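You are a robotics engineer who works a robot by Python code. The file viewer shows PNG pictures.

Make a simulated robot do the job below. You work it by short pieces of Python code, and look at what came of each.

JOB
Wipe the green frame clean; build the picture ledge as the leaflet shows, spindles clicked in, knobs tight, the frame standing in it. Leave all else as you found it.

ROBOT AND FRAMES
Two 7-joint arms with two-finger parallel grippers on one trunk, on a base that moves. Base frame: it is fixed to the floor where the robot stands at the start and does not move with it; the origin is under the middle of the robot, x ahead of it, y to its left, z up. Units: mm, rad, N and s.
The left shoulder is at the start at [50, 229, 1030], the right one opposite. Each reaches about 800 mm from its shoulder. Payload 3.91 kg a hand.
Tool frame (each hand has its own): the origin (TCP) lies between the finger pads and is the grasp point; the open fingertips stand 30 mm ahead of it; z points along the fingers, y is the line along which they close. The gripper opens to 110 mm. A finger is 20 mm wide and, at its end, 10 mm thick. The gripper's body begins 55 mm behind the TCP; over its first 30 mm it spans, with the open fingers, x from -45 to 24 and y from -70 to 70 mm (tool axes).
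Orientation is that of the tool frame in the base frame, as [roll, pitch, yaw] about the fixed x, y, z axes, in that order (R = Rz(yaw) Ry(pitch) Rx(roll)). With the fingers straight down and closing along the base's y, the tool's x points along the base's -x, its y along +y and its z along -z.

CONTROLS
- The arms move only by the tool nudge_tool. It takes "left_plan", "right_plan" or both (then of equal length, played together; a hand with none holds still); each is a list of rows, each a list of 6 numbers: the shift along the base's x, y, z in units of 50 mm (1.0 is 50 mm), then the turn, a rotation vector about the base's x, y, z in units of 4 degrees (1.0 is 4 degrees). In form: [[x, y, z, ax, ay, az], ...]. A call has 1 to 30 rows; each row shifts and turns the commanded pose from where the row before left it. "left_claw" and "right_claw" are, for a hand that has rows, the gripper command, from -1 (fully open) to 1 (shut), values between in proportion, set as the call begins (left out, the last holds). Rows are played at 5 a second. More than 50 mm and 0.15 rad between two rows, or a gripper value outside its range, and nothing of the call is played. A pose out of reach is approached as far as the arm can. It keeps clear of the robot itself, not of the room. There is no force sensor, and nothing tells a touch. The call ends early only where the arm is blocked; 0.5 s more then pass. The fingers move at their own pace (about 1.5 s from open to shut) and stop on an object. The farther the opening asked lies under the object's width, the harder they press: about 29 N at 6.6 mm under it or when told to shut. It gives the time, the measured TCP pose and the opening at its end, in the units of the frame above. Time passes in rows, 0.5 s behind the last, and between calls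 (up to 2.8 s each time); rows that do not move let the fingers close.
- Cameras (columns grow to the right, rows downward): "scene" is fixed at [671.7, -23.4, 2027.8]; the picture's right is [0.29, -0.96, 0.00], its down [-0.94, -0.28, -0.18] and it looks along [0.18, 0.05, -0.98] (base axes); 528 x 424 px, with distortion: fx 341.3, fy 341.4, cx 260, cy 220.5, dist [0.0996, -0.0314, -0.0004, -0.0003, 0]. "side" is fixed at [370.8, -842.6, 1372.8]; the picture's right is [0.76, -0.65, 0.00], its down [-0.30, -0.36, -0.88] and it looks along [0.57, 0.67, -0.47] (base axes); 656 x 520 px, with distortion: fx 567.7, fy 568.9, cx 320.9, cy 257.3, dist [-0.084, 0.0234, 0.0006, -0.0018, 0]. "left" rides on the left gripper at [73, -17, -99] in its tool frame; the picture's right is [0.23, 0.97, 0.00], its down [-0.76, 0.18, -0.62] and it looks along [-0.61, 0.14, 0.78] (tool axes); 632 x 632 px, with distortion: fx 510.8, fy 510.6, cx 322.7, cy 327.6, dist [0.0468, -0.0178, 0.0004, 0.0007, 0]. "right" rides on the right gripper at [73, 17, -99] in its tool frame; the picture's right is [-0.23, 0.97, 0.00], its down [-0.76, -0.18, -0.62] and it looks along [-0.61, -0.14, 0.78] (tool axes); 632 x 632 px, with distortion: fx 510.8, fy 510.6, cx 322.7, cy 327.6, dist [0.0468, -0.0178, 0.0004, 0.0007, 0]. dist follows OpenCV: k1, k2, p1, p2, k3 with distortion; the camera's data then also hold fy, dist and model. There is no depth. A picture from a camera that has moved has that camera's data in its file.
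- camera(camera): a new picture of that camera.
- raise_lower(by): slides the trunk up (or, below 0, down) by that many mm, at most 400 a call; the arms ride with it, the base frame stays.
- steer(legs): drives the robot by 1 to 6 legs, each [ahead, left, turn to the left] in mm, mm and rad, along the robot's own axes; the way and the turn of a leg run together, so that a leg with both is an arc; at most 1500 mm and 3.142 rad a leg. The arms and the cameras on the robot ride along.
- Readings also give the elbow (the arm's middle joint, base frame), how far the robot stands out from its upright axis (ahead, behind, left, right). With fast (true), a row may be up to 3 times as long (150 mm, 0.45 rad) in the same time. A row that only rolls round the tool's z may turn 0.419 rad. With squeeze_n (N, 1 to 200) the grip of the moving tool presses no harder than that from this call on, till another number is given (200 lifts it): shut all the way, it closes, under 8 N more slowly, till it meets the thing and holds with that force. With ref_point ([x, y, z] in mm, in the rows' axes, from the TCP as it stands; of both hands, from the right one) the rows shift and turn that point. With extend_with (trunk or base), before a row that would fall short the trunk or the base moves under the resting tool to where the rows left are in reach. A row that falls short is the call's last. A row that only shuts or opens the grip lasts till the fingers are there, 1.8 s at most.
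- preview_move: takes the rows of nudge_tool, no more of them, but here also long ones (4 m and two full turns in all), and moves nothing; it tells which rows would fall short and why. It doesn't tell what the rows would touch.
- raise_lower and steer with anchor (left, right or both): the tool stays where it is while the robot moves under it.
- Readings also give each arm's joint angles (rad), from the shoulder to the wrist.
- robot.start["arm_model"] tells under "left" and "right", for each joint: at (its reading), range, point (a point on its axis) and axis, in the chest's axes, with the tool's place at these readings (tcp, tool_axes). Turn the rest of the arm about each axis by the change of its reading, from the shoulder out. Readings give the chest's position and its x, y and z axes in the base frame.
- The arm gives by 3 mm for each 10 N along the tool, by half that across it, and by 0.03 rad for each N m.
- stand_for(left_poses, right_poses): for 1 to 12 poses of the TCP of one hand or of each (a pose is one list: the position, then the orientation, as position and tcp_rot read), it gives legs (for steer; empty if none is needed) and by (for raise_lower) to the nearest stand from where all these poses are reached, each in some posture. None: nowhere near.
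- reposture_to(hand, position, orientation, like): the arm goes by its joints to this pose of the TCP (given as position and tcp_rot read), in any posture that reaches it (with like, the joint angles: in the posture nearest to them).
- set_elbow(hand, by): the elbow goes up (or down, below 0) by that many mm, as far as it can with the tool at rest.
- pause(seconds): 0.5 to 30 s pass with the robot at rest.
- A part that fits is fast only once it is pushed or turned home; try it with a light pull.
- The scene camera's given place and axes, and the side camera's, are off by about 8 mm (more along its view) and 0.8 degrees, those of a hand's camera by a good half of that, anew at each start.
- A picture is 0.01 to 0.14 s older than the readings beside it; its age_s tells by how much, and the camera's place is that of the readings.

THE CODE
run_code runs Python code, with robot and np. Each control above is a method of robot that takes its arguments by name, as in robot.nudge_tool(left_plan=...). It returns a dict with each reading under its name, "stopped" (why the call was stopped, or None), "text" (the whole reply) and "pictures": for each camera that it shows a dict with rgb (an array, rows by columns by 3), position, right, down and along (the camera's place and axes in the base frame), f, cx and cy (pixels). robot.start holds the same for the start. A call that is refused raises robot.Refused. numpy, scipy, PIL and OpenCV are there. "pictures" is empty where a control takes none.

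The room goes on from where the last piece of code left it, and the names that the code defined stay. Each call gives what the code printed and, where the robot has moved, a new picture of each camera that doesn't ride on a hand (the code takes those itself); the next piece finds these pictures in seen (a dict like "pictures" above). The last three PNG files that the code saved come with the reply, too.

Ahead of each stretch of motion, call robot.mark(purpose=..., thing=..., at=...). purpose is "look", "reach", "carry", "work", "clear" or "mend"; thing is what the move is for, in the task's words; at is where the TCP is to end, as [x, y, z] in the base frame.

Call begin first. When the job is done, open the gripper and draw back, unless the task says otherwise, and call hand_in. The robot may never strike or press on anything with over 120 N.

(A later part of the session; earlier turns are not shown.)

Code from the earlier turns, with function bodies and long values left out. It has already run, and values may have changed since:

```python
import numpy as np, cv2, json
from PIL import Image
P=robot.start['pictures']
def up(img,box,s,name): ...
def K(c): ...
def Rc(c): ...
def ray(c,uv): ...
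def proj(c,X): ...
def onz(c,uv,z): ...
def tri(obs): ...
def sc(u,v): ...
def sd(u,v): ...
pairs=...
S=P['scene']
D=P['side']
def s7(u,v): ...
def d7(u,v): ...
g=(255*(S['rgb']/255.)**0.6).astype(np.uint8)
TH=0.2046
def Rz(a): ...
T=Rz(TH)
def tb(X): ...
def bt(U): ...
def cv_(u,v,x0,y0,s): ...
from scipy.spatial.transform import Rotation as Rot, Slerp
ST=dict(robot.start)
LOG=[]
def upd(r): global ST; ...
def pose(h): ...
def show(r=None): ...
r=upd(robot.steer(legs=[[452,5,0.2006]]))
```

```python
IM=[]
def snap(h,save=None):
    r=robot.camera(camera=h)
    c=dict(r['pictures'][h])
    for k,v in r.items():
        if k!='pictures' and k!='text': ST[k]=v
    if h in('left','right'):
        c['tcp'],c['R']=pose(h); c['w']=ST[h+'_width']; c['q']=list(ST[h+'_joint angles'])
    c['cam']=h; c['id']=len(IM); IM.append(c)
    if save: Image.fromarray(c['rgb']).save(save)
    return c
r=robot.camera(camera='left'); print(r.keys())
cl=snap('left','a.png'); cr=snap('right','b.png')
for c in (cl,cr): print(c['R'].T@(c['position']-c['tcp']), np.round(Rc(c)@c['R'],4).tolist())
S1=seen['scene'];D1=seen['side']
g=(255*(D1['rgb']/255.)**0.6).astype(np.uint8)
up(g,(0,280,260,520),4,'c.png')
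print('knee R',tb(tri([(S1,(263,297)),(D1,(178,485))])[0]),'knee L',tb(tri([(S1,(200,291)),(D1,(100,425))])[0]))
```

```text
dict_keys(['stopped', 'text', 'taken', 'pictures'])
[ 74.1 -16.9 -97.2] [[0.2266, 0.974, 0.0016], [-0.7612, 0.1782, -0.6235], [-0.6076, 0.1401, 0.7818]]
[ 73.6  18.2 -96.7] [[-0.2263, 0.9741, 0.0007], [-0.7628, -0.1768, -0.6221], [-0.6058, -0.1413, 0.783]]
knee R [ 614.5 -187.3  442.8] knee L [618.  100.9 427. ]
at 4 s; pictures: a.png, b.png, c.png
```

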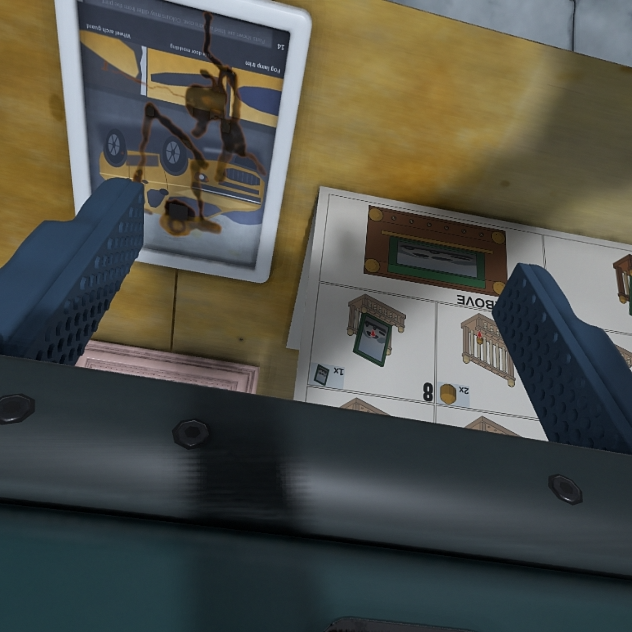

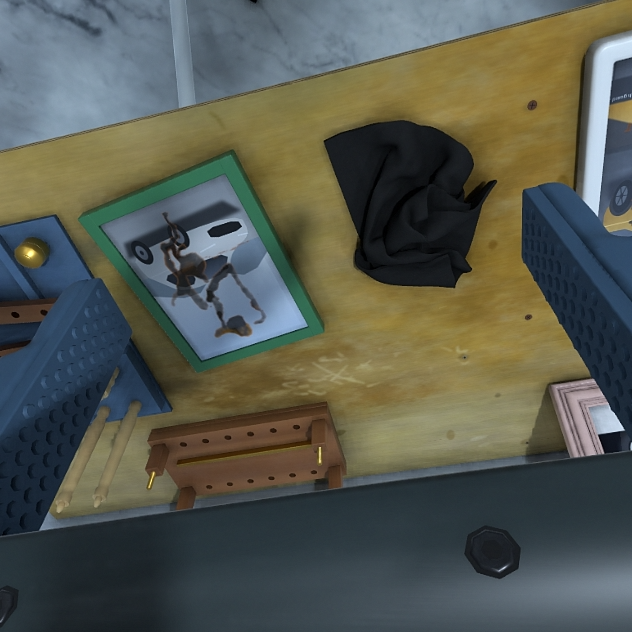

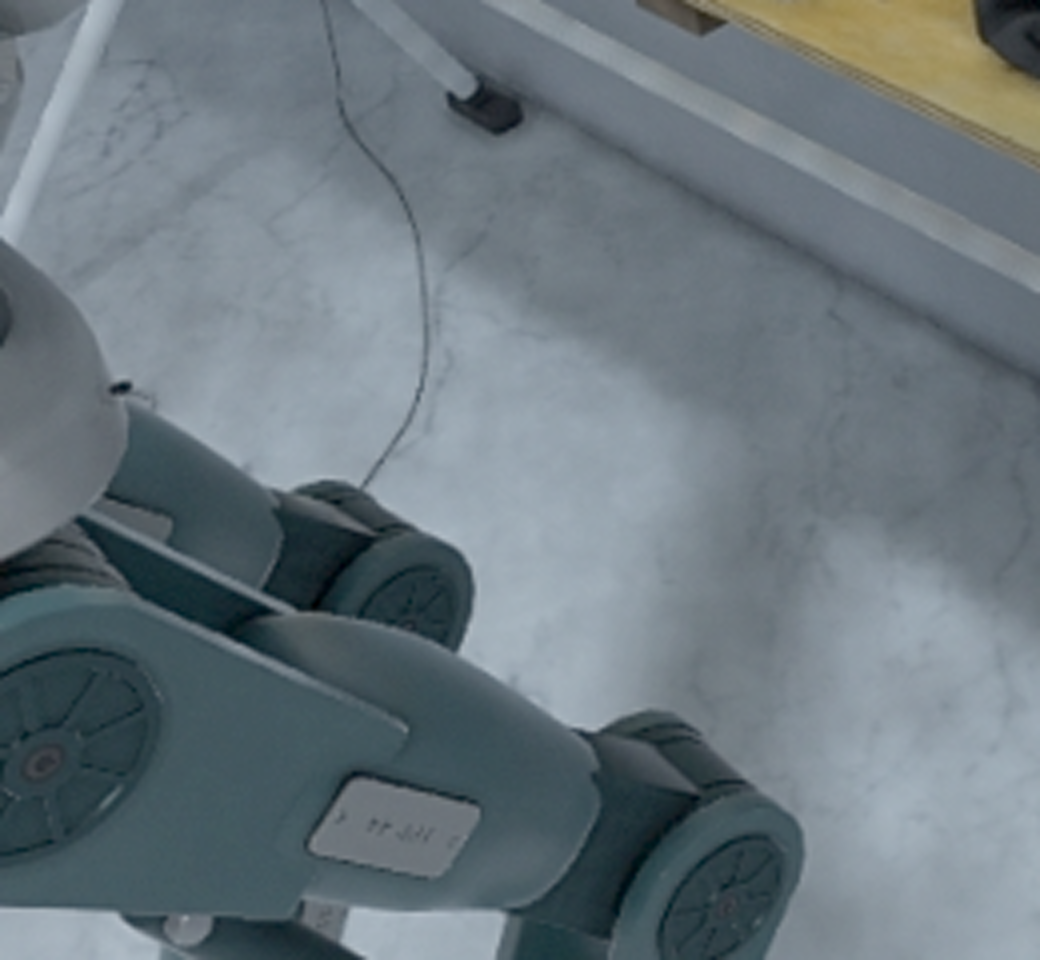

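```python
def toolR(az,tilt,spin=0):
    # table frame: fingers lean 'tilt' deg from straight down toward azimuth az (0 = toward the wall); camera on the near/low side; then spin about tool z
    R0=np.diag([-1.,1,-1])
    return T@Rz(np.radians(az))@Rot.from_euler('y',-tilt,degrees=True).as_matrix()@R0@Rz(np.radians(spin))
def path(p0,R0,wps,sm=0.35):
    # wps: (pos_base, R or None, speed mm/s[, deg/s])
    dt=0.01;ps=[p0];qs=[Rot.from_matrix(R0).as_quat()];p=np.array(p0,float);R=R0
    for w in wps:
        p1=np.array(w[0],float);R1=R if w[1] is None else w[1];v=w[2];wv=np.radians(w[3] if len(w)>3 else 38)
        rv=Rot.from_matrix(R1@R.T).as_rotvec()
        n=max(1,int(np.ceil(max(np.linalg.norm(p1-p)/v,np.linalg.norm(rv)/wv)/dt)))
        for i in range(1,n+1):
            ps.append(p+(p1-p)*i/n);q=(Rot.from_rotvec(rv*i/n)*Rot.from_matrix(R)).as_quat()
            qs.append(q if q@qs[-1]>0 else -q)
        p,R=p1,R1
    A=np.hstack([np.array(ps),np.array(qs)]);k=max(1,int(sm/dt))
    A=np.vstack([np.repeat(A[:1],k-1,0),A,np.repeat(A[-1:],k-1,0)])
    A=np.array([np.convolve(A[:,j],np.ones(k)/k,'valid') for j in range(7)]).T
    return A
def rows_of(A,n=None):
    n=n or max(1,int(np.ceil((len(A)-1)/20)))
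    t=np.linspace(0,len(A)-1,n+1)
    B=np.array([np.interp(t,np.arange(len(A)),A[:,j]) for j in range(7)]).T
    Q=Rot.from_quat(B[:,3:]);out=[]
    for i in range(n):
        out.append(list((B[i+1,:3]-B[i,:3])/50)+list(np.degrees((Q[i+1]*Q[i].inv()).as_rotvec())/4))
    return [[float(x) for x in r] for r in out]
def claw(w): return float(np.clip(1-2*w/110.,-1,1))
CMD={}
def plan(h,wps,start=None,sm=0.35):
    p,R=start if start is not None else pose(h)
    return path(p,R,wps,sm)
def play(plans,w={},**kw):
    # plans: {hand: rows}
    n=max(len(v) for v in plans.values())
    plans={h:v+[[0.]*6]*(n-len(v)) for h,v in plans.items()}
    for i in range(0,n,30):
        a={h+'_plan':v[i:i+30] for h,v in plans.items()}
        if i==0:
            for h,x in w.items(): a[h+'_claw']=claw(x)
        r=upd(robot.nudge_tool(**a,**kw)); LOG.append((a,r['text']))
        if r['stopped']: print('STOPPED',r['stopped']); print(r['text']); break
    return r
def go(h,wps,w=None,sm=0.35,**kw):
    return play({h:rows_of(plan(h,wps,sm=sm))},{} if w is None else {h:w},**kw)
def prev(h,wps,start=None):
    rows=rows_of(plan(h,wps,start))
    if len(rows)>30: rows=rows_of(plan(h,wps,start),30)
    r=robot.preview_move(**{h+'_plan':rows}); return r['text']
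def camat(h,p,R):
    c=dict(cl if h=='left' else cr); Rm=Rc(c)@c['R']; o=np.array([73.5,-17.2 if h=='left' else 17.5,-98])
    W=Rm@R.T; return dict(c,position=p+R@o,right=W[0],down=W[1],along=W[2])
leaf=np.array([[986.8,842.3,1004.2],[1083.5,422.8,1007.9],[933.9,387.5,748.2],[839.2,807.2,742.2]])
pL=bt([900,250,1090]);RL=toolR(22,32)
print(proj(camat('left',pL,RL),leaf))
print(prev('left',[(pL,RL,200)]))
print('pink top',tb(tri([(S,(211,68)),(D,(300,117))])[0]),'dark TR',tb(tri([(S,(165,66)),(D,(259,118))])[0]))
Image.fromarray(cv2.resize(cv2.rotate(cl['rgb'][180:450,280:632],cv2.ROTATE_180),None,fx=3.5,fy=3.5,interpolation=cv2.INTER_CUBIC)).save('a.png')
```

```text
[[ 512.4  403.7]
 [  51.8  265.8]
 [ 215.2 -252.8]
 [ 647.   111.9]]
every row is in reach
pink top [1338.2   62.5  997.6] dark TR [1348.2  222.6  968.5]
at 4 s; pictures: scene, side, a.png
```

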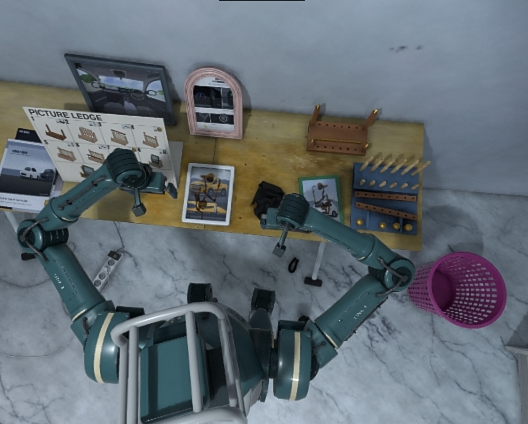

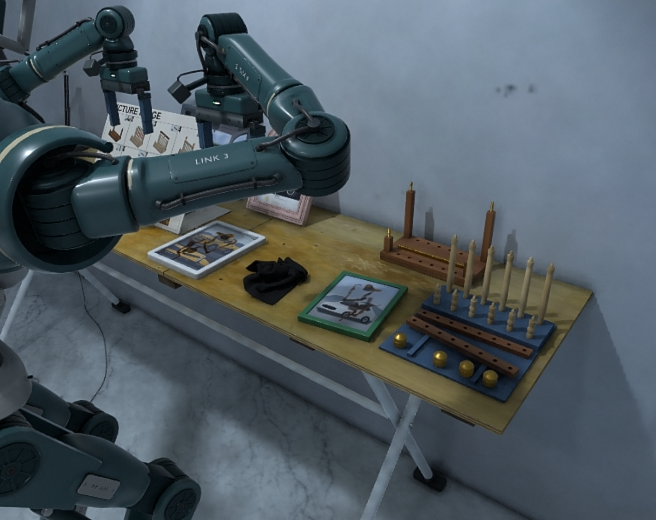

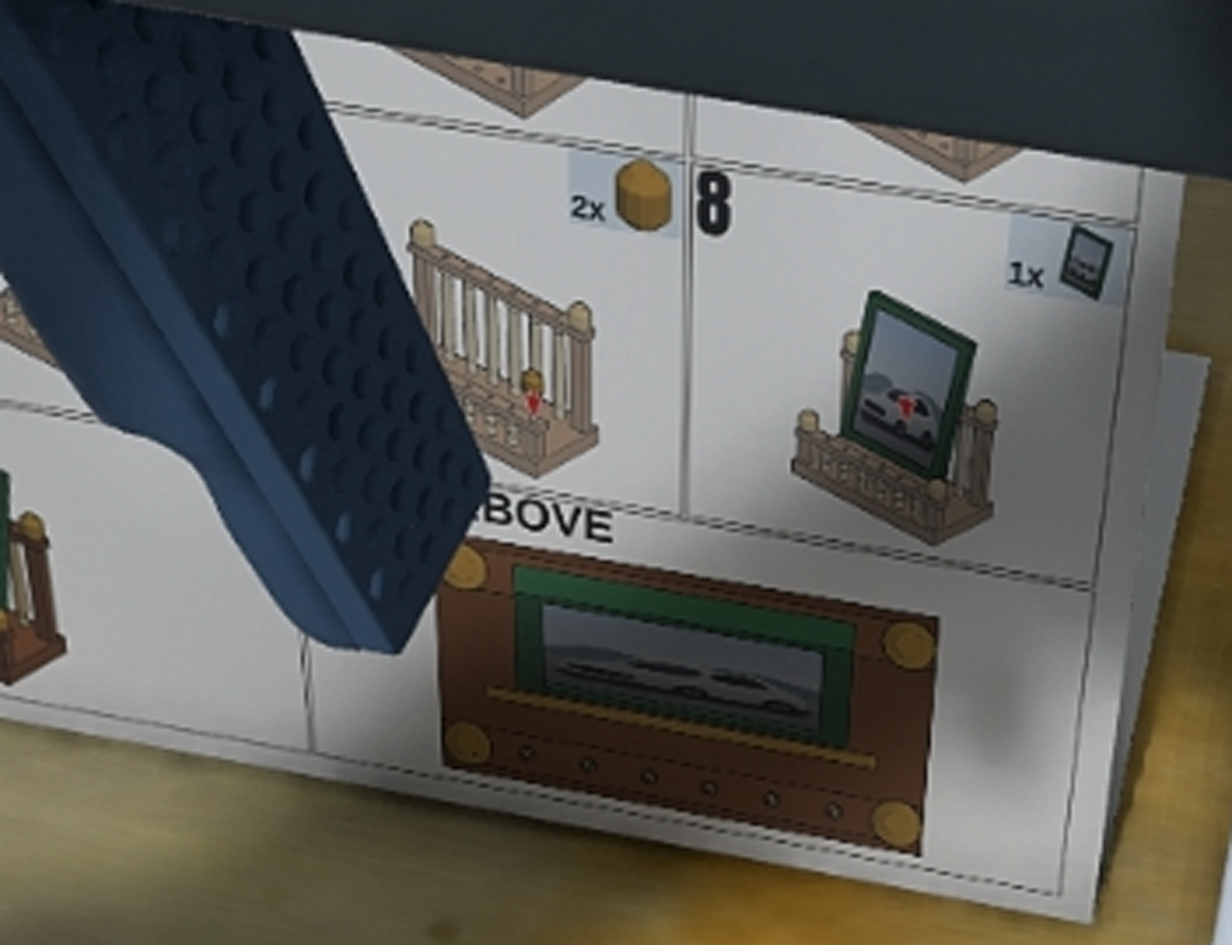

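```python
def lp(s,t): return (leaf[0]*(1-s)+leaf[1]*s)*(1-t)+(leaf[3]*(1-s)+leaf[2]*s)*t
pts=np.array([lp(0.02,.1),lp(.98,.1),lp(.98,.4),lp(.75,.68),lp(0.02,.68),lp(0.02,.4)])
best=None
for u in(850,880):
  for v in(200,250,300,340):
    for az in(5,15,25,35):
      for ti in(15,20,25,30):
        p=bt([u,v,1085]);R=toolR(az,ti);x=proj(camat('left',p,R),pts)
        m=min(x[:,0].min()-10,(620-x[:,0]).min(),x[:,1].min()-5,min(max(175-y,min(a-150,485-a,350-y),min(a-150,260-y)) for a,y in x))
        if best is None or m>best[0]: best=(m,u,v,az,ti,x)
print(best)
```

```text
(np.float64(-41.3566507095706), 880, 250, 35, 30, array([[403.8, 391.4],
       [-26.1, 210.3],
       [ 42.5,  68.2],
       [247.1,  51.8],
       [477.5, 247.3],
       [441.6, 317.2]]))
at 4 s; pictures: none, as the robot has not moved
```

```python
pts=np.array([lp(s,t) for s,t in [(0.05,.12),(.25,.12),(.5,.12),(.75,.12),(.97,.12),(.95,.38),(.5,.66),(0.25,.66),(0.05,.66),(0.05,.4)]])
res=[]
for u in(800,840,880):
  for v in(200,260,320,380):
   for z in (1085,1130):
    for az in(-5,5,15,25,35,45):
      for ti in(20,25,30,35,40):
        p=bt([u,v,z]);R=toolR(az,ti);x=proj(camat('left',p,R),pts)
        m=min(x[:,0].min()-5,(625-x[:,0]).min(),x[:,1].min()-5,min(max(175-y,min(a-150,485-a,360-y),min(a-150,260-y)) for a,y in x))
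        res.append((round(m),u,v,z,az,ti))
res.sort(reverse=True);print(res[:15])
```

```text
[(30, 840, 200, 1130, 35, 40), (23, 800, 260, 1130, 25, 40), (21, 800, 200, 1130, 35, 40), (17, 880, 200, 1130, 35, 35), (17, 840, 260, 1130, 25, 40), (16, 800, 320, 1130, 15, 40), (13, 880, 260, 1130, 25, 35), (7, 840, 260, 1130, 25, 35), (5, 880, 260, 1085, 25, 40), (4, 880, 200, 1130, 45, 35), (4, 840, 320, 1130, 15, 40), (4, 840, 320, 1130, 15, 35), (4, 800, 380, 1130, 5, 40), (3, 840, 200, 1130, 35, 35), (2, 880, 200, 1130, 45, 30)]
at 4 s; pictures: none, as the robot has not moved
```

```python
pL=bt([870,200,1125]);RL=toolR(35,36)
print(prev('left',[(pL,RL,200)]))
robot.mark(purpose='look',thing='leaflet',at=[float(x) for x in pL])
go('left',[(pL,RL,200)]); show()
c=snap('left','a.png')
H=cv2.getPerspectiveTransform(proj(c,leaf).astype(np.float32),np.float32([[40,40],[1460,40],[1460,1030],[40,1030]]))
Image.fromarray(cv2.warpPerspective(c['rgb'],H,(1500,1070),flags=cv2.INTER_CUBIC)).save('b.png')
print(c['R'].T@(c['position']-c['tcp']))
```

```text
every row is in reach
t 6.4 stopped None base [442.6, 47.8, 0.204] chest [444.7, 49.8, 1120.1] out [481.0, 295.0, 518.0, 502.0]
  left uvz [ 870.1  201.3 1124.9] rpy_t [-179.8   35.9 -144.8] w 110.1 q [2.189, 0.888, -1.689, 2.142, 1.477, -1.824, 1.763] elb [ 667.3  414.3 1238.1]
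  right uvz [ 821.9 -218.9 1086.5] rpy_t [179.9   0.1 179.8] w 110.1 q [1.707, 0.785, -1.196, 1.986, -1.274, 1.955, -1.864] elb [ 720.6 -474.9 1158.5]
[ 76.  -16.9 -99.2]
at 6 s; pictures: scene, side, a.png, b.png
```

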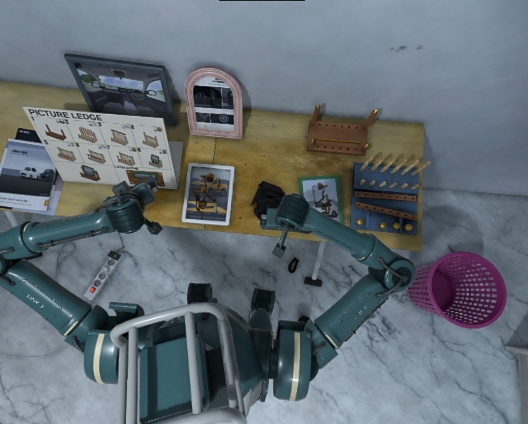

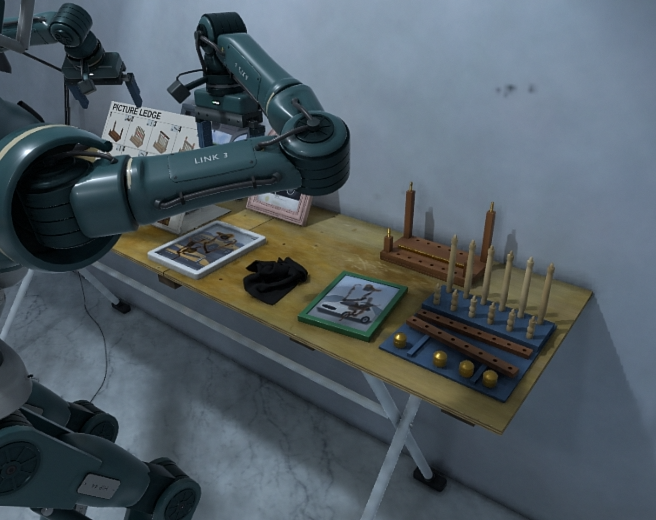

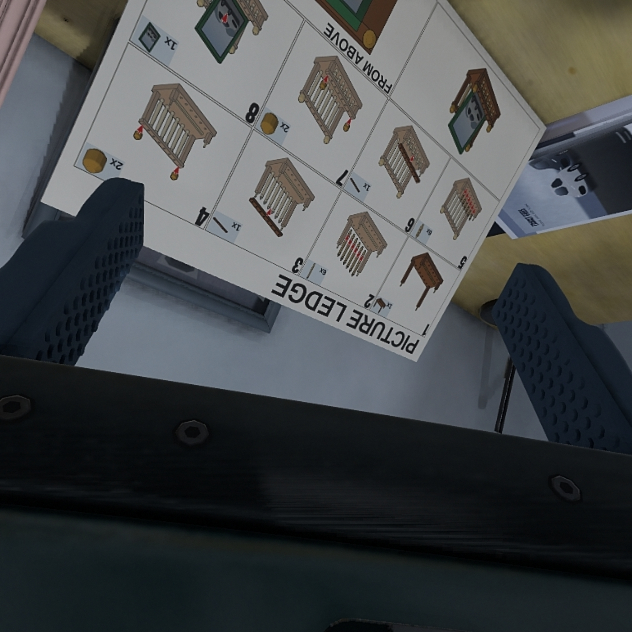

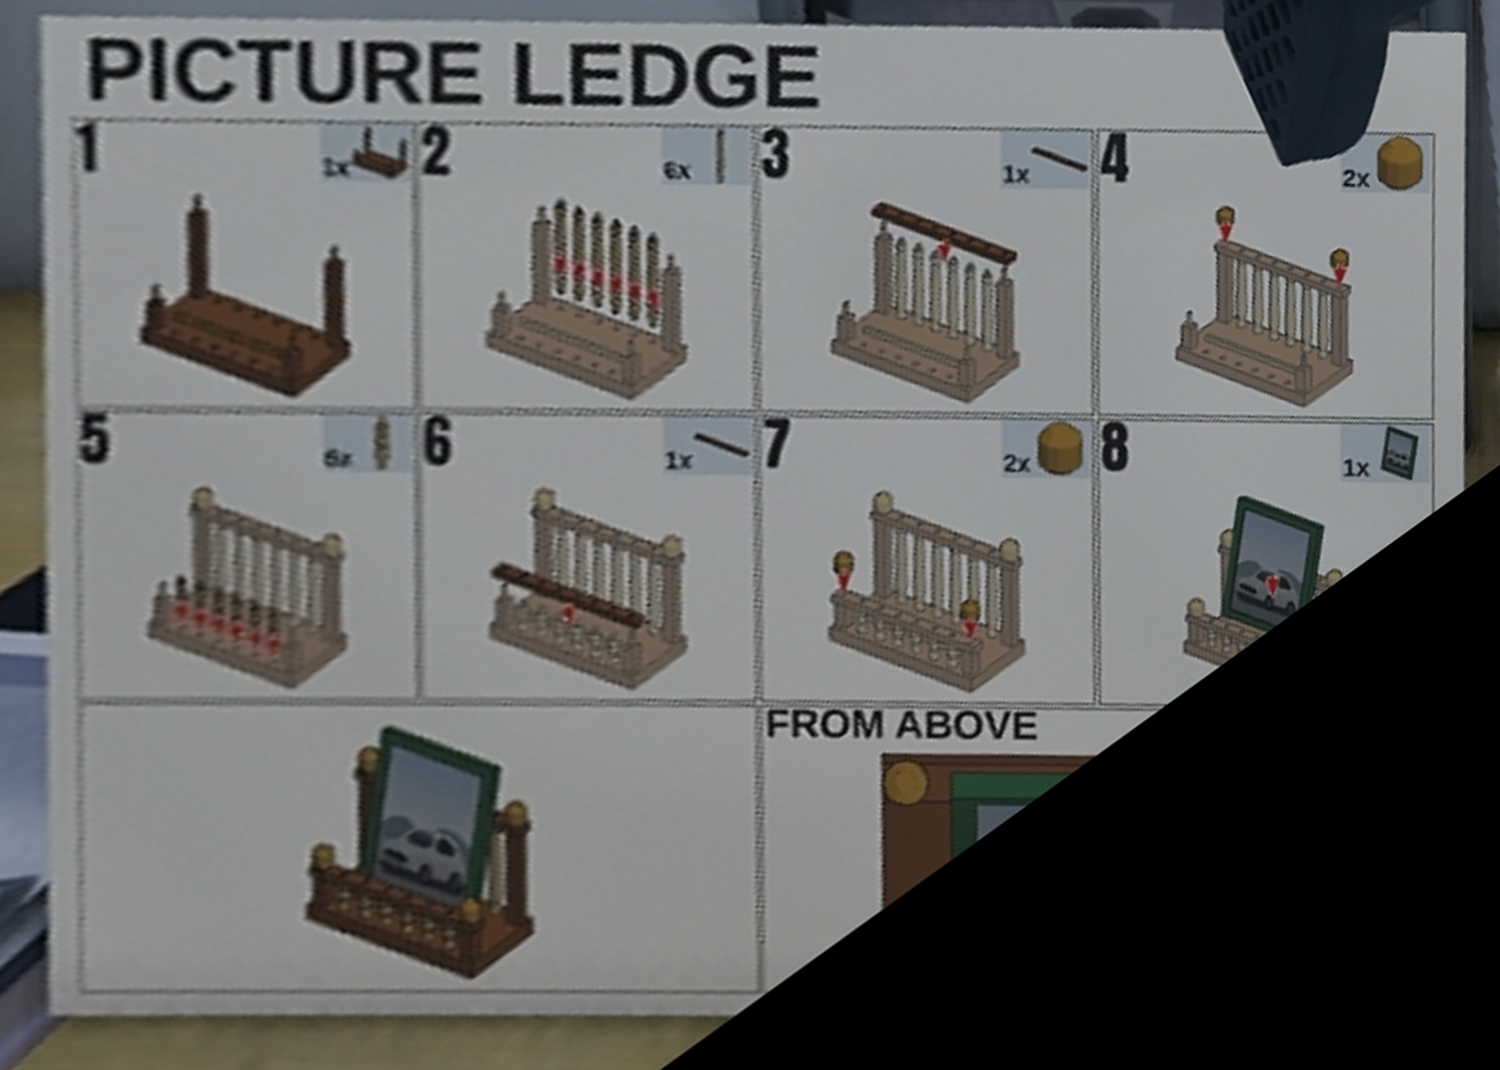

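```python
np.set_printoptions(precision=2,suppress=True,linewidth=170)
for h in('left','right'):
  prevI=None
  for i in range(3):
    r=robot.camera(camera=h);c=r['pictures'][h]
    print(h,c['position'],np.round(c['along'],4).tolist(),c['age_s'],None if prevI is None else np.abs(c['rgb'].astype(int)-prevI).mean());prevI=c['rgb'].astype(int)
print(r['text'],r['taken'])
AM=robot.start['arm_model']
def fk(h,q,chest=None,full=False):
    m=AM[h];Rt=np.eye(3);t=np.zeros(3);pts=[];ax=[]
    for i in range(7):
        a=np.array(m['axis'][i]);a=a/np.linalg.norm(a);p=np.array(m['point'][i])
        pts.append(Rt@p+t);ax.append(Rt@a)
        Ri=Rot.from_rotvec(a*(q[i]-m['at'][i])).as_matrix()
        t=Rt@(p-Ri@p)+t;Rt=Rt@Ri
    p=Rt@np.array(m['tcp'])+t;R=Rt@np.array(m['tool_axes']).T
    cp,cR=chest or (np.array(ST['chest position']),np.array(ST['chest axes']).T)
    if full: return cp+cR@p,cR@R,np.array([cp+cR@x for x in pts]),np.array([cR@x for x in ax])
    return cp+cR@p,cR@R
for h in('left','right'):
    p,R=fk(h,ST[h+'_joint angles']);print(h,p-pose(h)[0],Rot.from_matrix(R@pose(h)[1].T).as_rotvec()*1000)
def ik(h,p,R,q0,chest=None,it=80,qref=None):
    q=np.array(q0,float);rg=np.array(AM[h]['range']);lo,hi=rg[:,0]+.02,rg[:,1]-.02
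    for k in range(it):
        P_,R_,pts,ax=fk(h,q,chest,True)
        e=np.r_[(p-P_)/300,Rot.from_matrix(R@R_.T).as_rotvec()]
        if np.linalg.norm(e)<3e-4: break
        J=np.vstack([np.cross(ax,P_-pts).T/300,ax.T])
        act=np.ones(7)
        for _ in range(3):
            Ja=J*act;dq=Ja.T@np.linalg.solve(Ja@Ja.T+1e-3*np.eye(6),e)
            bad=((q<=lo+1e-6)&(dq<0))|((q>=hi-1e-6)&(dq>0))
            if not bad.any(): break
            act[bad]=0
        dq*=min(1,.3/np.abs(dq).max());q=np.clip(q+dq,lo,hi)
    return q,np.linalg.norm(e[:3])*300,np.degrees(np.linalg.norm(e[3:]))
print('torso front', [tb(onz(S1,(215,304),z)) for z in (800,1000,1200,1400)])
print('hip',[ (lambda o,d:tb(o+d*((v-tb(o)[1])/tb(d)[1])))(*ray(D1,(32,385))) for v in (-240,-190,-100,-40)])
```

```text
left [ 741.5  275.1 1160.8] [0.5472, 0.7895, -0.2781] 0.028 None
left [ 741.5  275.1 1160.8] [0.5472, 0.7895, -0.2781] 0.028 4.903945014153715
left [ 741.5  275.1 1160.8] [0.5472, 0.7895, -0.2781] 0.028 4.508790992362335
right [ 773.5  -45.9 1185.7] [0.6228, -0.0169, -0.7822] 0.044 None
right [ 773.5  -45.9 1185.7] [0.6228, -0.0169, -0.7822] 0.044 3.8064796640495646
right [ 773.5  -45.9 1185.7] [0.6228, -0.0169, -0.7822] 0.044 6.203879419697698
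taken 
left [-0.71 -1.13  0.72] [0.25 0.15 0.56]
right [ 0.31 -0.22  0.4 ] [-1.68  1.4   0.59]
torso front [array([573.95,  -9.5 , 800.  ]), array([ 586.81,  -33.91, 1000.  ]), array([ 599.68,  -58.33, 1200.  ]), array([ 612.55,  -82.74, 1400.  ])]
hip [array([ 409.93, -240.  ,  872.23]), array([ 426.45, -190.  ,  834.33]), array([ 456.17, -100.  ,  766.11]), array([475.98, -40.  , 720.62])]
at 6 s; pictures: none, as the robot has not moved
```

```python
def snapn(h,n=4,save=None):
    cs=[robot.camera(camera=h)['pictures'][h] for i in range(n)]
    c=dict(cs[-1]);c['rgb']=np.mean([x['rgb'].astype(np.float32) for x in cs],0).round().astype(np.uint8)
    if h in('left','right'):
        c['tcp'],c['R']=pose(h); c['w']=ST[h+'_width']; c['q']=list(ST[h+'_joint angles'])
    c['cam']=h; c['id']=len(IM); IM.append(c)
    if save: Image.fromarray(c['rgb']).save(save)
    return c
cr0=snapn('right',6)
robot.mark(purpose='reach',thing='cloth',at=[float(x) for x in bt([1049,-251,1086])])
r=upd(robot.steer(legs=[[229,-30,0]])); show(); print(tb(ST['chest position']))
cr1=snapn('right',6,'a.png'); print(cr0['id'],cr1['id'])
```

```text
t 8.3 stopped None base [675.1, 66.0, 0.202] chest [673.8, 65.5, 1118.4] out [481.0, 295.0, 519.0, 502.0]
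  left uvz [1096.98  170.27 1126.  ] rpy_t [-179.8   36.1 -144.9] w 110.1 q [2.187, 0.888, -1.686, 2.145, 1.473, -1.824, 1.763] elb [ 897.96  386.52 1242.8 ]
  right uvz [1049.3  -248.98 1086.5 ] rpy_t [179.9   0.1 179.9] w 110.1 q [1.707, 0.785, -1.196, 1.986, -1.274, 1.957, -1.864] elb [ 949.34 -507.26 1160.  ]
[ 673.05  -72.77 1118.4 ]
3 4
at 8 s; pictures: scene, side, a.png
```

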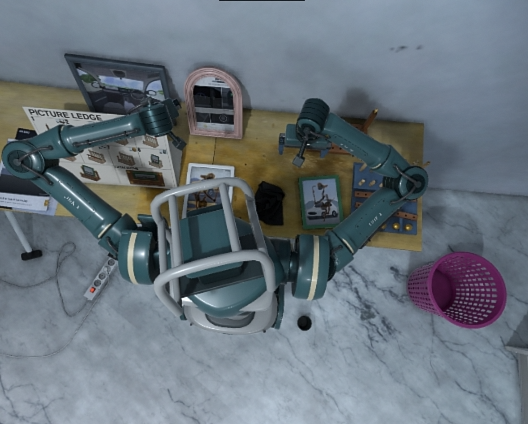

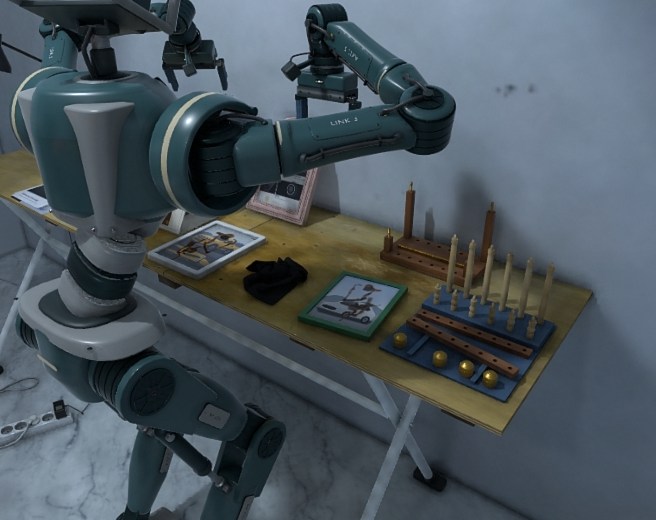

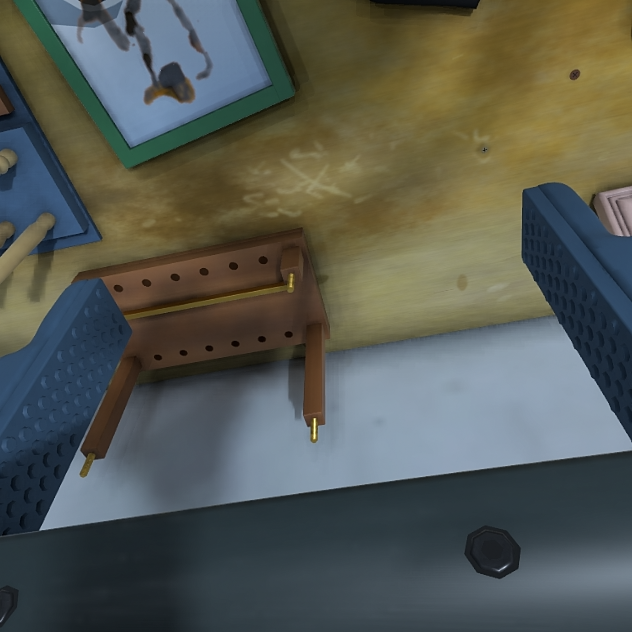

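```python
def zoom(c,box,s,name,pts=None,gamma=1.0,grid=True):
    img=c['rgb'] if isinstance(c,dict) else c
    x0,y0,x1,y1=[int(x) for x in box]
    x0=max(x0,0);y0=max(y0,0);x1=min(x1,img.shape[1]);y1=min(y1,img.shape[0])
    im=img[y0:y1,x0:x1]
    if gamma!=1: im=(255*(im/255.)**gamma).astype(np.uint8)
    im=np.ascontiguousarray(cv2.resize(im,None,fx=s,fy=s,interpolation=cv2.INTER_CUBIC))
    f=lambda x,y:(int(round((x-x0+.5)*s-.5)),int(round((y-y0+.5)*s-.5)))
    if grid:
        st=10 if s>=5 else 20 if s>=2.5 else 50
        for x in range((x0//st+1)*st,x1,st):
            a=f(x,y0)[0];cv2.line(im,(a,0),(a,8),(255,255,0),1);cv2.putText(im,str(x),(a-14,22),0,.42,(255,255,0),1)
        for y in range((y0//st+1)*st,y1,st):
            b=f(x0,y)[1];cv2.line(im,(0,b),(8,b),(255,255,0),1);cv2.putText(im,str(y),(10,b+4),0,.42,(255,255,0),1)
    if pts is not None:
        for x,y in pts:
            if np.isfinite(x) and abs(x)<5000 and abs(y)<5000: cv2.drawMarker(im,f(x,y),(255,0,0),cv2.MARKER_CROSS,9,1)
    if name: Image.fromarray(im).save(name)
    return im
zoom(cr0,(60,100,360,400),4,'a.png',gamma=.8)
zoom(cr1,(60,70,360,370),4,'b.png',gamma=.8)
zoom(cr0,(300,90,550,370),4,'c.png',gamma=.45)
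```

```text
at 8 s; pictures: a.png, b.png, c.png
```

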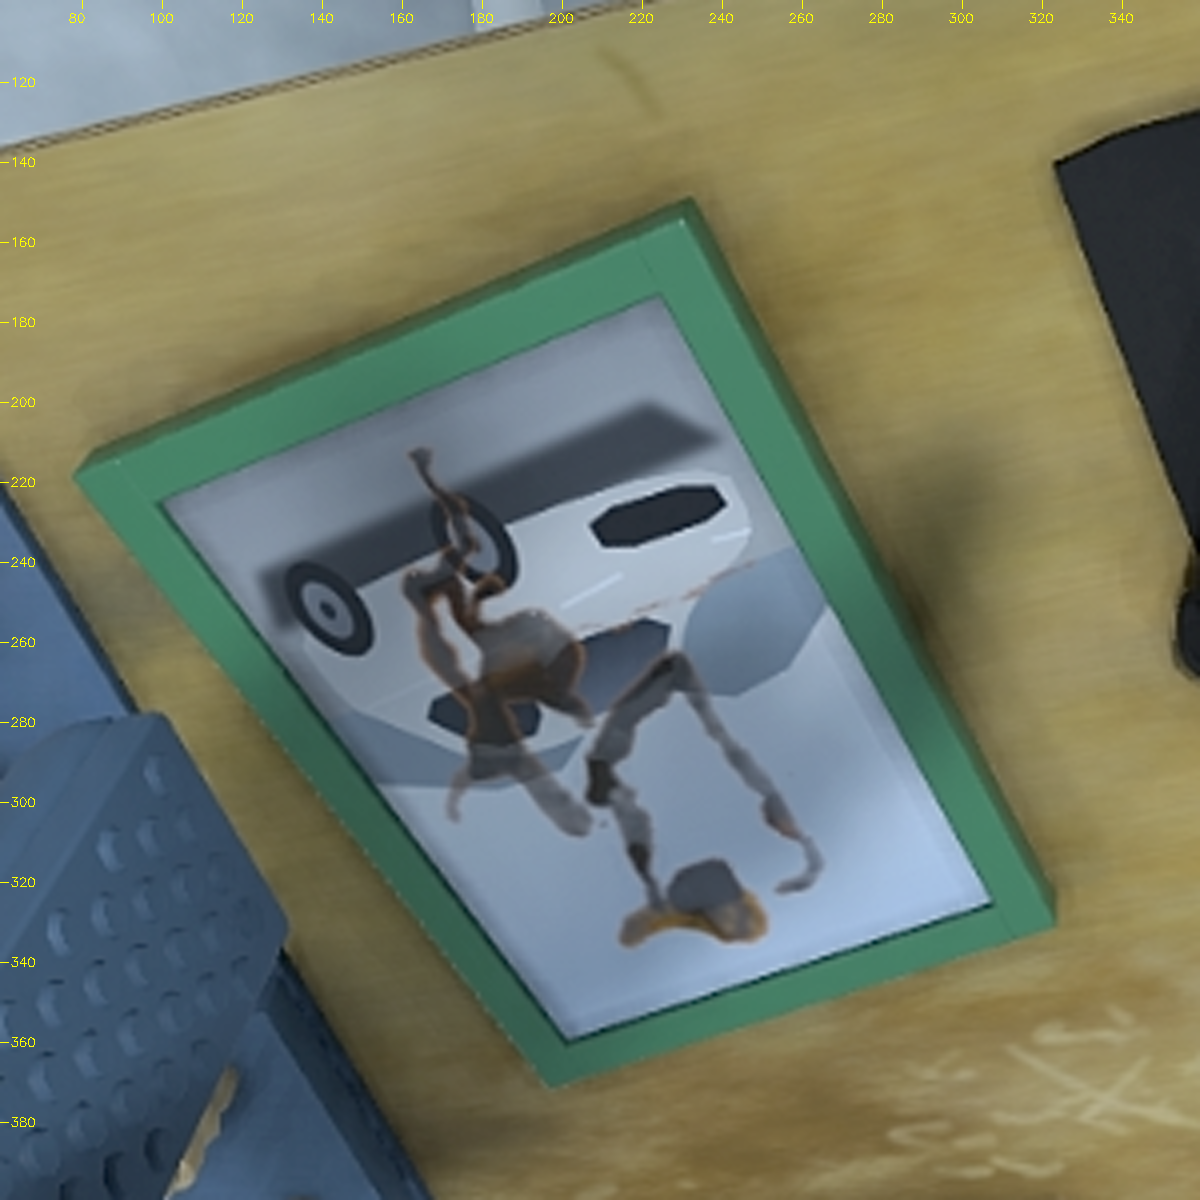

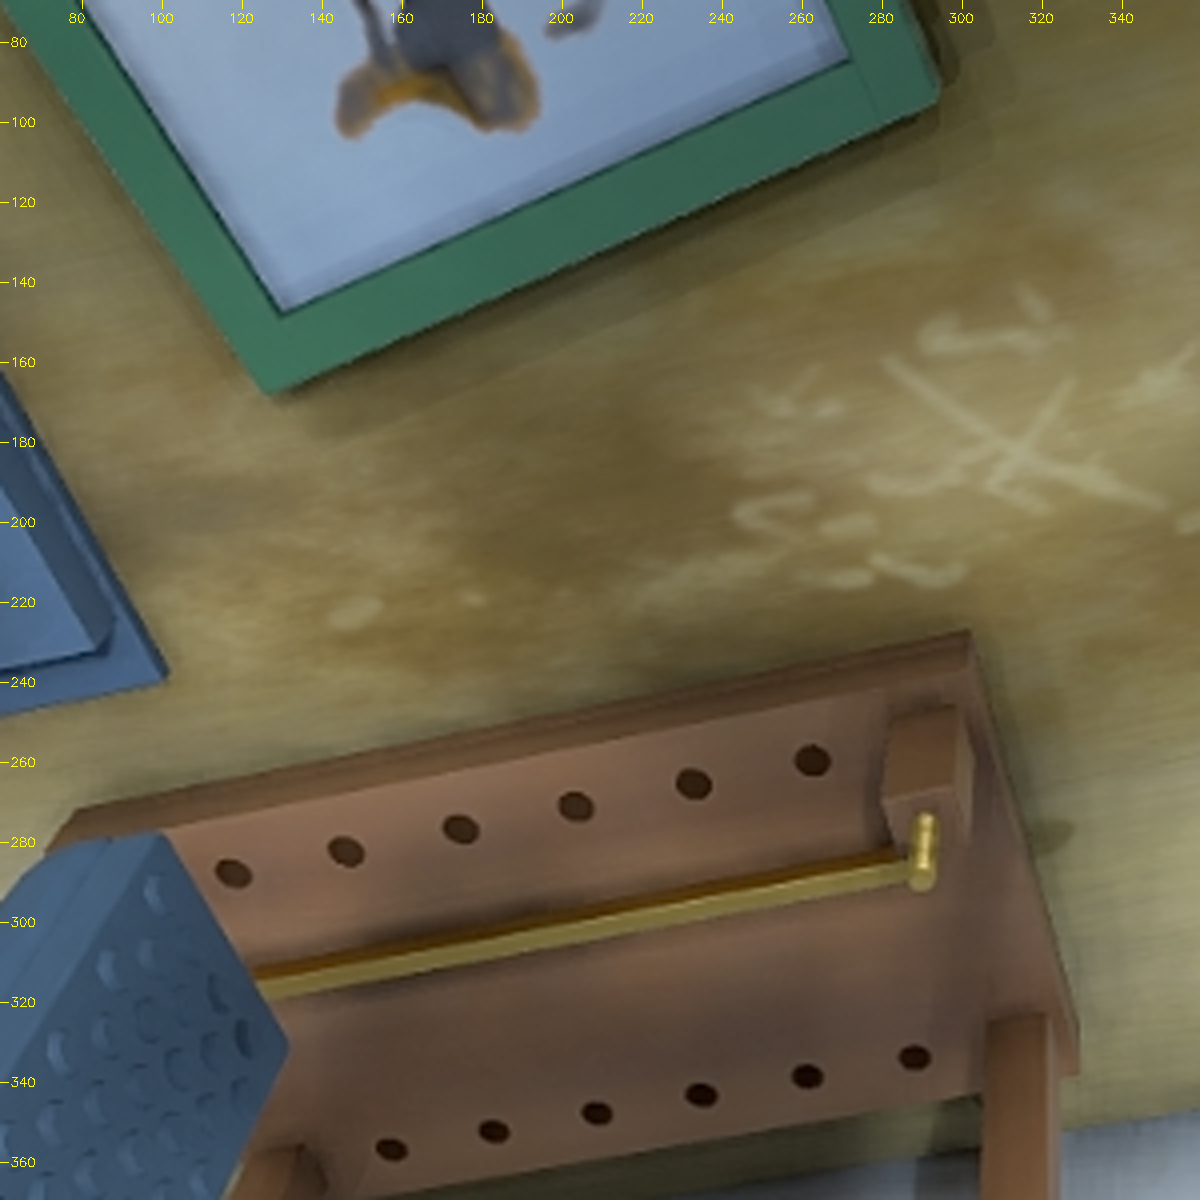

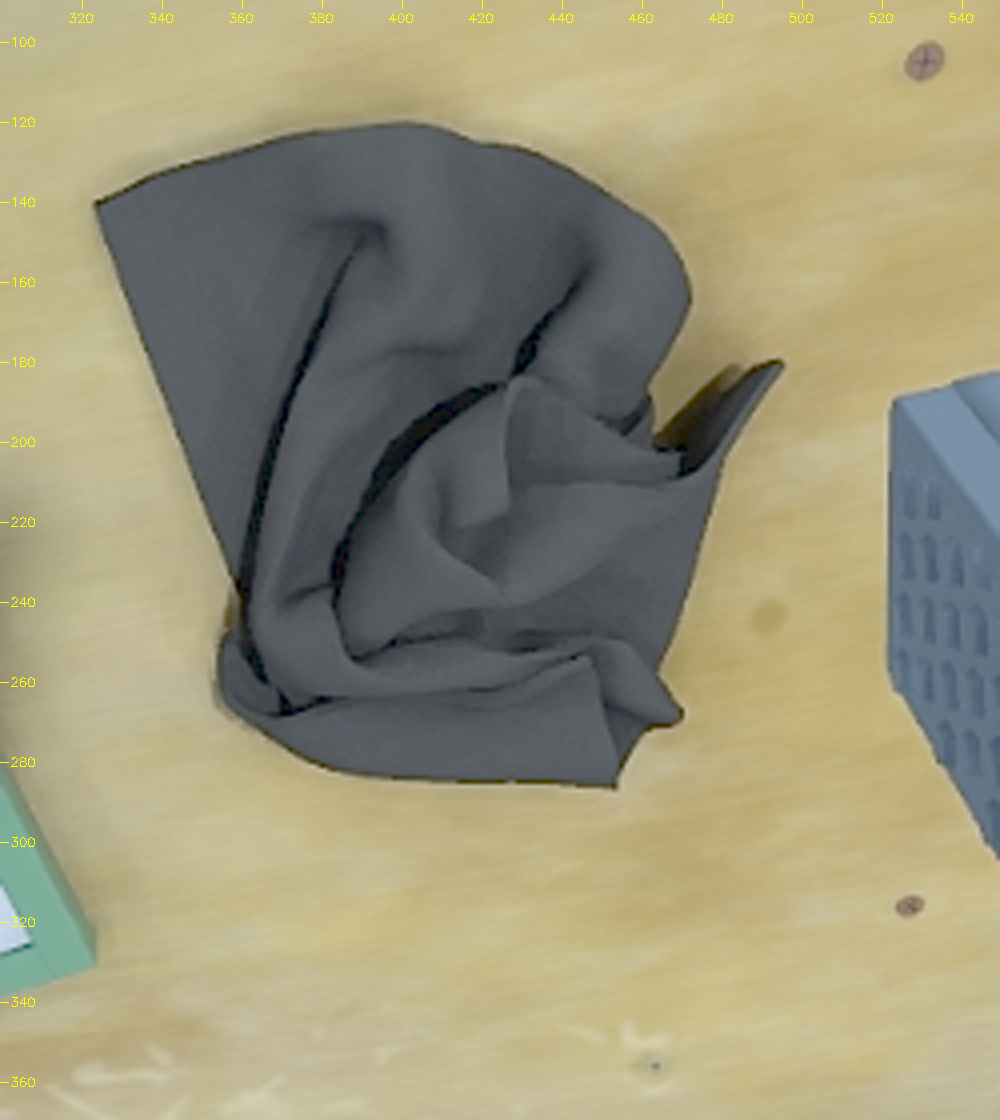

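```python
from scipy.optimize import least_squares
def blob(c,uv,r=6,sign=-1,ch=None,it=3):
    g=c['rgb'].astype(np.float32);g=g.mean(2) if ch is None else g@np.array(ch,np.float32)
    x,y=uv
    for _ in range(it):
        xi,yi=int(round(x)),int(round(y));R=int(np.ceil(r+3))
        if xi-R<0 or yi-R<0 or xi+R>=g.shape[1] or yi+R>=g.shape[0]: return None
        Y,X=np.mgrid[yi-R:yi+R+1,xi-R:xi+R+1];p=g[yi-R:yi+R+1,xi-R:xi+R+1]*sign
        d=np.hypot(X-x,Y-y);bg=np.median(p[(d>r)&(d<r+2.5)]);pk=np.percentile(p[d<=r],93)
        if pk-bg<4: return None
        w=np.clip(((p-bg)/(pk-bg)-.2)/.45,0,1)*(d<=r)
        x,y=(w*X).sum()/w.sum(),(w*Y).sum()/w.sum()
    return np.array([x,y])
S0=dict(S,cam='scene',id='S0');D0=dict(D,cam='side',id='D0')
S2=snapn('scene',10);D2=snapn('side',10)
OBS=[]  # (name, cam dict, uv, sigma)
def add(n,c,uv,s=0.4):
    if uv is not None: OBS.append((n,c,np.array(uv,float),s))
    else: print('miss',n,c['id'])
f1=[(262.8,259.7),(233,265.5),(203.7,271),(174.8,276.8),(146,282.3),(118,287.7)]
b1=[(288.2,333.7),(261.3,338.5),(235,343.2),(208.8,347.7),(183,352.3),(157.5,356.8)]
f0=[(297,422),(274,426),(251,430),(228,435),(206,440),(183,445)]
b0=[(313,471),(292,474),(271,477),(250,481),(230,484),(210,487)]
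sf=[(467,340),(511,343),(556,347),(602,351),(647,355),(693,358)];sb=[(478,207),(522,210),(566,215),(611,219),(655,222),(701,226)]
df=[(473,376),(517,390),(561,405),(606,420),(653,435),(702,451)];db=[(550,321),(593,334),(636,347),None,(724,374),None]
for i in range(6):
    add(f'F{i}',cr1,blob(cr1,f1[i],7),.25);add(f'B{i}',cr1,blob(cr1,b1[i],6),.25)
    add(f'F{i}',cr0,blob(cr0,f0[i],5),.25);add(f'B{i}',cr0,blob(cr0,b0[i],4.5),.25)
    add(f'F{i}',S0,blob(S0,sc(*sf[i]),2.2),.4);add(f'B{i}',S0,blob(S0,sc(*sb[i]),2.2),.4)
    add(f'F{i}',D2,blob(D2,sd(*df[i]),3),.4)
    if db[i]: add(f'B{i}',D2,blob(D2,sd(*db[i]),3),.4)
add('scA',cr0,blob(cr0,(531,104.5),7));add('scB',cr0,blob(cr0,(527,316),5));add('scB',cr1,blob(cr1,(574,74),7))
add('scC',cr0,blob(cr0,(463.4,355.8),2));add('scC',cr1,blob(cr1,(484,149.5),2.5))
add('scA',S2,blob(S2,sc(2,768),2));add('scB',S2,blob(S2,sc(33,446),2));add('scA',D2,blob(D2,cv_(5,295,220,230,6),2.5));add('scB',D2,blob(D2,cv_(383,84,220,230,6),2.5))
z4=lambda u,v,x0,y0:cv_(u,v,x0,y0,4)
# glass corners of the frame (inner rim, top edge)
add('gFL',cr0,z4(660,294,60,100),.6);add('gFR',cr0,z4(158,502,60,100),.6);add('gBR',cr0,z4(567,1046,60,100),.6);add('gBL',cr0,z4(994,906,60,100),.6)
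add('gBR',cr1,z4(279,318,60,70),.6);add('gBL',cr1,z4(851,61,60,70),.6)
for n,a,b in [('gFL',(516,502),(733,668)),('gFR',(877,612),(1102,637)),('gBR',(1082,348),(1051,147)),('gBL',(754,268),(682,173))]:
    add(n,D2,cv_(*a,220,230,6),.7);add(n,S2,cv_(*b,240,165,11),.7)
add('X',cr0,z4(1097,1097,60,100),.7);add('X',cr1,z4(1016,460,60,70),.7)
for n,a,b in [('wall1',(368,270),(418,261)),('wall2',(220,298),(255,284)),('wall3',(612,296),(652,270))]:
    add(n,D0,cv_(*a,480,65,12),.7);add(n,S0,cv_(*b,375,30,15),.7)
for k in('table FR','table BR','tray FL','tray FR'):
    add(k,S0,sc(*pairs[k][0]),.8);add(k,D0,sd(*pairs[k][1]),.8)
CAL={k:np.zeros(6) for k in('scene','side','left','right')}
def cc(c,cal=None,ex=None):
    x=(cal or CAL)[c['cam']];W=Rc(c)
    if ex is not None: x=x+ex
    W2=Rot.from_rotvec(x[3:]).as_matrix()@W
    return dict(c,position=np.array(c['position'])+W.T@x[:3],right=W2[0],down=W2[1],along=W2[2])
def fproj(c,X):
    Y=(np.atleast_2d(X)-c['position'])@np.array([c['right'],c['down'],c['along']]).T
    x=Y[:,0]/Y[:,2];y=Y[:,1]/Y[:,2];k1,k2,p1,p2,k3=c['dist'];r2=x*x+y*y;d=1+k1*r2+k2*r2*r2
    return np.c_[c['f']*(x*d+2*p1*x*y+p2*(r2+2*x*x))+c['cx'],c['fy']*(y*d+p1*(r2+2*y*y)+2*p2*x*y)+c['cy']]
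PT={}
def BA(extra=None,verbose=True,sp=0.5,sr=0.0012):
    global CAL,PT,EX
    from collections import defaultdict
    by=defaultdict(list)
    for o in OBS: by[o[0]].append(o)
    names=[n for n in by if len({str(o[1]['id']) for o in by[n]})>1]
    X0=[tri([(cc(o[1]),o[2]) for o in by[n]])[0] for n in names];ni={n:i for i,n in enumerate(names)}
    views={};vo=defaultdict(list)
    for o in OBS:
        if o[0] in ni: views[o[1]['id']]=o[1];vo[o[1]['id']].append(o)
    hv=[k for k,c in views.items() if c['cam'] in('left','right')];ks=list(CAL)
    VO={k:(np.array([ni[o[0]] for o in v]),np.array([o[2] for o in v]),np.array([o[3] for o in v])) for k,v in vo.items()}
    pri=np.r_[[6,6,10,.01,.01,.01]*2,[3,3,4,.006,.006,.006]*2];pv=np.array([sp]*3+[sr]*3)
    def un(x):
        cal={k:x[6*i:6*i+6]*pri[6*i:6*i+6] for i,k in enumerate(ks)}
        ex={k:x[24+6*i:30+6*i]*pv for i,k in enumerate(hv)}
        return cal,ex,x[24+6*len(hv):].reshape(-1,3)
    def f(x,det=False):
        cal,ex,X=un(x);out=[x[:24+6*len(hv)]];dd={}
        for k,(ii,uv,s) in VO.items():
            e=fproj(cc(views[k],cal,ex.get(k)),X[ii])-uv;dd[k]=e;out.append((e/s[:,None]).ravel())
        if extra: out.append(np.array(extra({n:X[i] for n,i in ni.items()}),float))
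        return dd if det else np.concatenate(out)
    x0=np.r_[np.concatenate([CAL[k] for k in ks])/pri,np.zeros(6*len(hv)),np.ravel(X0)]
    s=least_squares(f,x0,loss='soft_l1',f_scale=2,max_nfev=30)
    CAL,EX,X=un(s.x);PT={n:X[i] for n,i in ni.items()}
    C=np.linalg.inv(s.jac.T@s.jac);sd_=np.sqrt(np.diag(C))
    if verbose:
        for i,k in enumerate(ks): print(k,CAL[k][:3],CAL[k][3:]*1000,'+-',(sd_[6*i:6*i+6]*pri[6*i:6*i+6]*[1,1,1,1e3,1e3,1e3]))
        for k,e in f(s.x,True).items():
            bad=[(o[0],np.round(x,1).tolist()) for o,x in zip(vo[k],e) if np.hypot(*x)>3*o[3]]
            print(' view',k,len(e),'rms %.2f'%np.sqrt((e**2).mean()),EX[k]*[1,1,1,1e3,1e3,1e3] if k in EX else '',bad)
    return {n:sd_[24+6*len(hv)+3*i:][:3] for n,i in ni.items()}
def level(P_):
    o=[]
    for g,s in (([f'{a}{i}' for a in 'FB' for i in range(6)],.15),(['gFL','gFR','gBR','gBL'],.2),(['scA','scB','scC','X','table FR','table BR'],.5)):
        z=np.array([P_[n][2] for n in g if n in P_])
        if len(z): o+=list((z-z.mean())/s)
    return o
sdv=BA(level)
for n,X in PT.items(): print(n,tb(X),sdv[n])
```

```text
scene [0.79 0.52 3.37] [-3.08 -6.47 -0.57] +- [4.71 5.13 5.35 4.35 3.71 3.54]
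side [ -1.4   -2.45 -18.21] [ 1.22 -2.38 -9.96] +- [4.25 4.18 5.25 3.04 3.55 2.77]
left [ 0. -0.  0.] [-0.  0. -0.] +- [3. 3. 4. 6. 6. 6.]
right [0.6  0.13 1.99] [-4.34  1.05  1.6 ] +- [2.79 2.72 3.67 2.99 3.46 3.1 ]
 view 4 17 rms 0.17 [ 0.12  0.01 -0.14 -0.45 -0.5   0.34] []
 view 3 20 rms 0.27 [-0.1  -0.01  0.18  0.28  0.54 -0.28] []
 view S0 19 rms 0.19  []
 view 6 16 rms 0.21  []
 view 5 6 rms 0.22  []
 view D0 7 rms 0.18  []
F0 [1201.6  -342.55  775.6 ] [4.01 3.35 3.92]
B0 [1291.63 -343.42  775.57] [4.35 3.49 3.93]
F1 [1201.36 -371.37  775.58] [4.03 3.37 3.92]
B1 [1291.36 -372.29  775.57] [4.37 3.5  3.93]
F2 [1201.13 -400.1   775.59] [4.05 3.39 3.92]
B2 [1291.13 -401.05  775.56] [4.39 3.52 3.93]
F3 [1200.89 -428.73  775.58] [4.07 3.43 3.92]
B3 [1290.72 -429.63  775.58] [4.42 3.55 3.93]
F4 [1200.54 -457.52  775.58] [4.09 3.47 3.92]
B4 [1290.53 -458.23  775.57] [4.44 3.59 3.93]
F5 [1200.43 -486.35  775.55] [4.12 3.52 3.92]
B5 [1290.36 -486.97  775.58] [4.48 3.64 3.93]
scA [899.17 -69.94 755.21] [3.53 3.2  3.89]
scB [1112.76  -70.03  755.28] [3.86 3.43 3.88]
scC [1154.14 -137.4   755.37] [3.93 3.39 3.89]
gFL [ 890.34 -319.98  768.4 ] [3.46 3.1  3.81]
gFR [ 910.47 -445.16  768.37] [3.53 3.26 3.81]
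gBR [1083.5  -417.89  768.42] [3.82 3.32 3.81]
gBL [1063.47 -292.22  768.39] [3.72 3.2  3.81]
X [1150.23 -282.82  755.08] [3.98 3.35 3.9 ]
wall1 [1343.95 -502.54 1150.8 ] [4.81 3.82 3.89]
wall2 [1344.33 -476.56 1142.41] [4.79 3.81 3.9 ]
wall3 [1344.05 -544.77 1151.9 ] [4.84 3.84 3.88]
table FR [ 834.45 -743.98  755.24] [4.13 3.89 3.9 ]
table BR [1339.31 -747.54  755.32] [5.89 4.38 3.9 ]
tray FL [ 896.41 -484.75  759.15] [4.27 3.92 4.7 ]
tray FR [ 892.3  -723.62  761.47] [4.62 4.02 4.75]
at 8 s; pictures: none, as the robot has not moved
```

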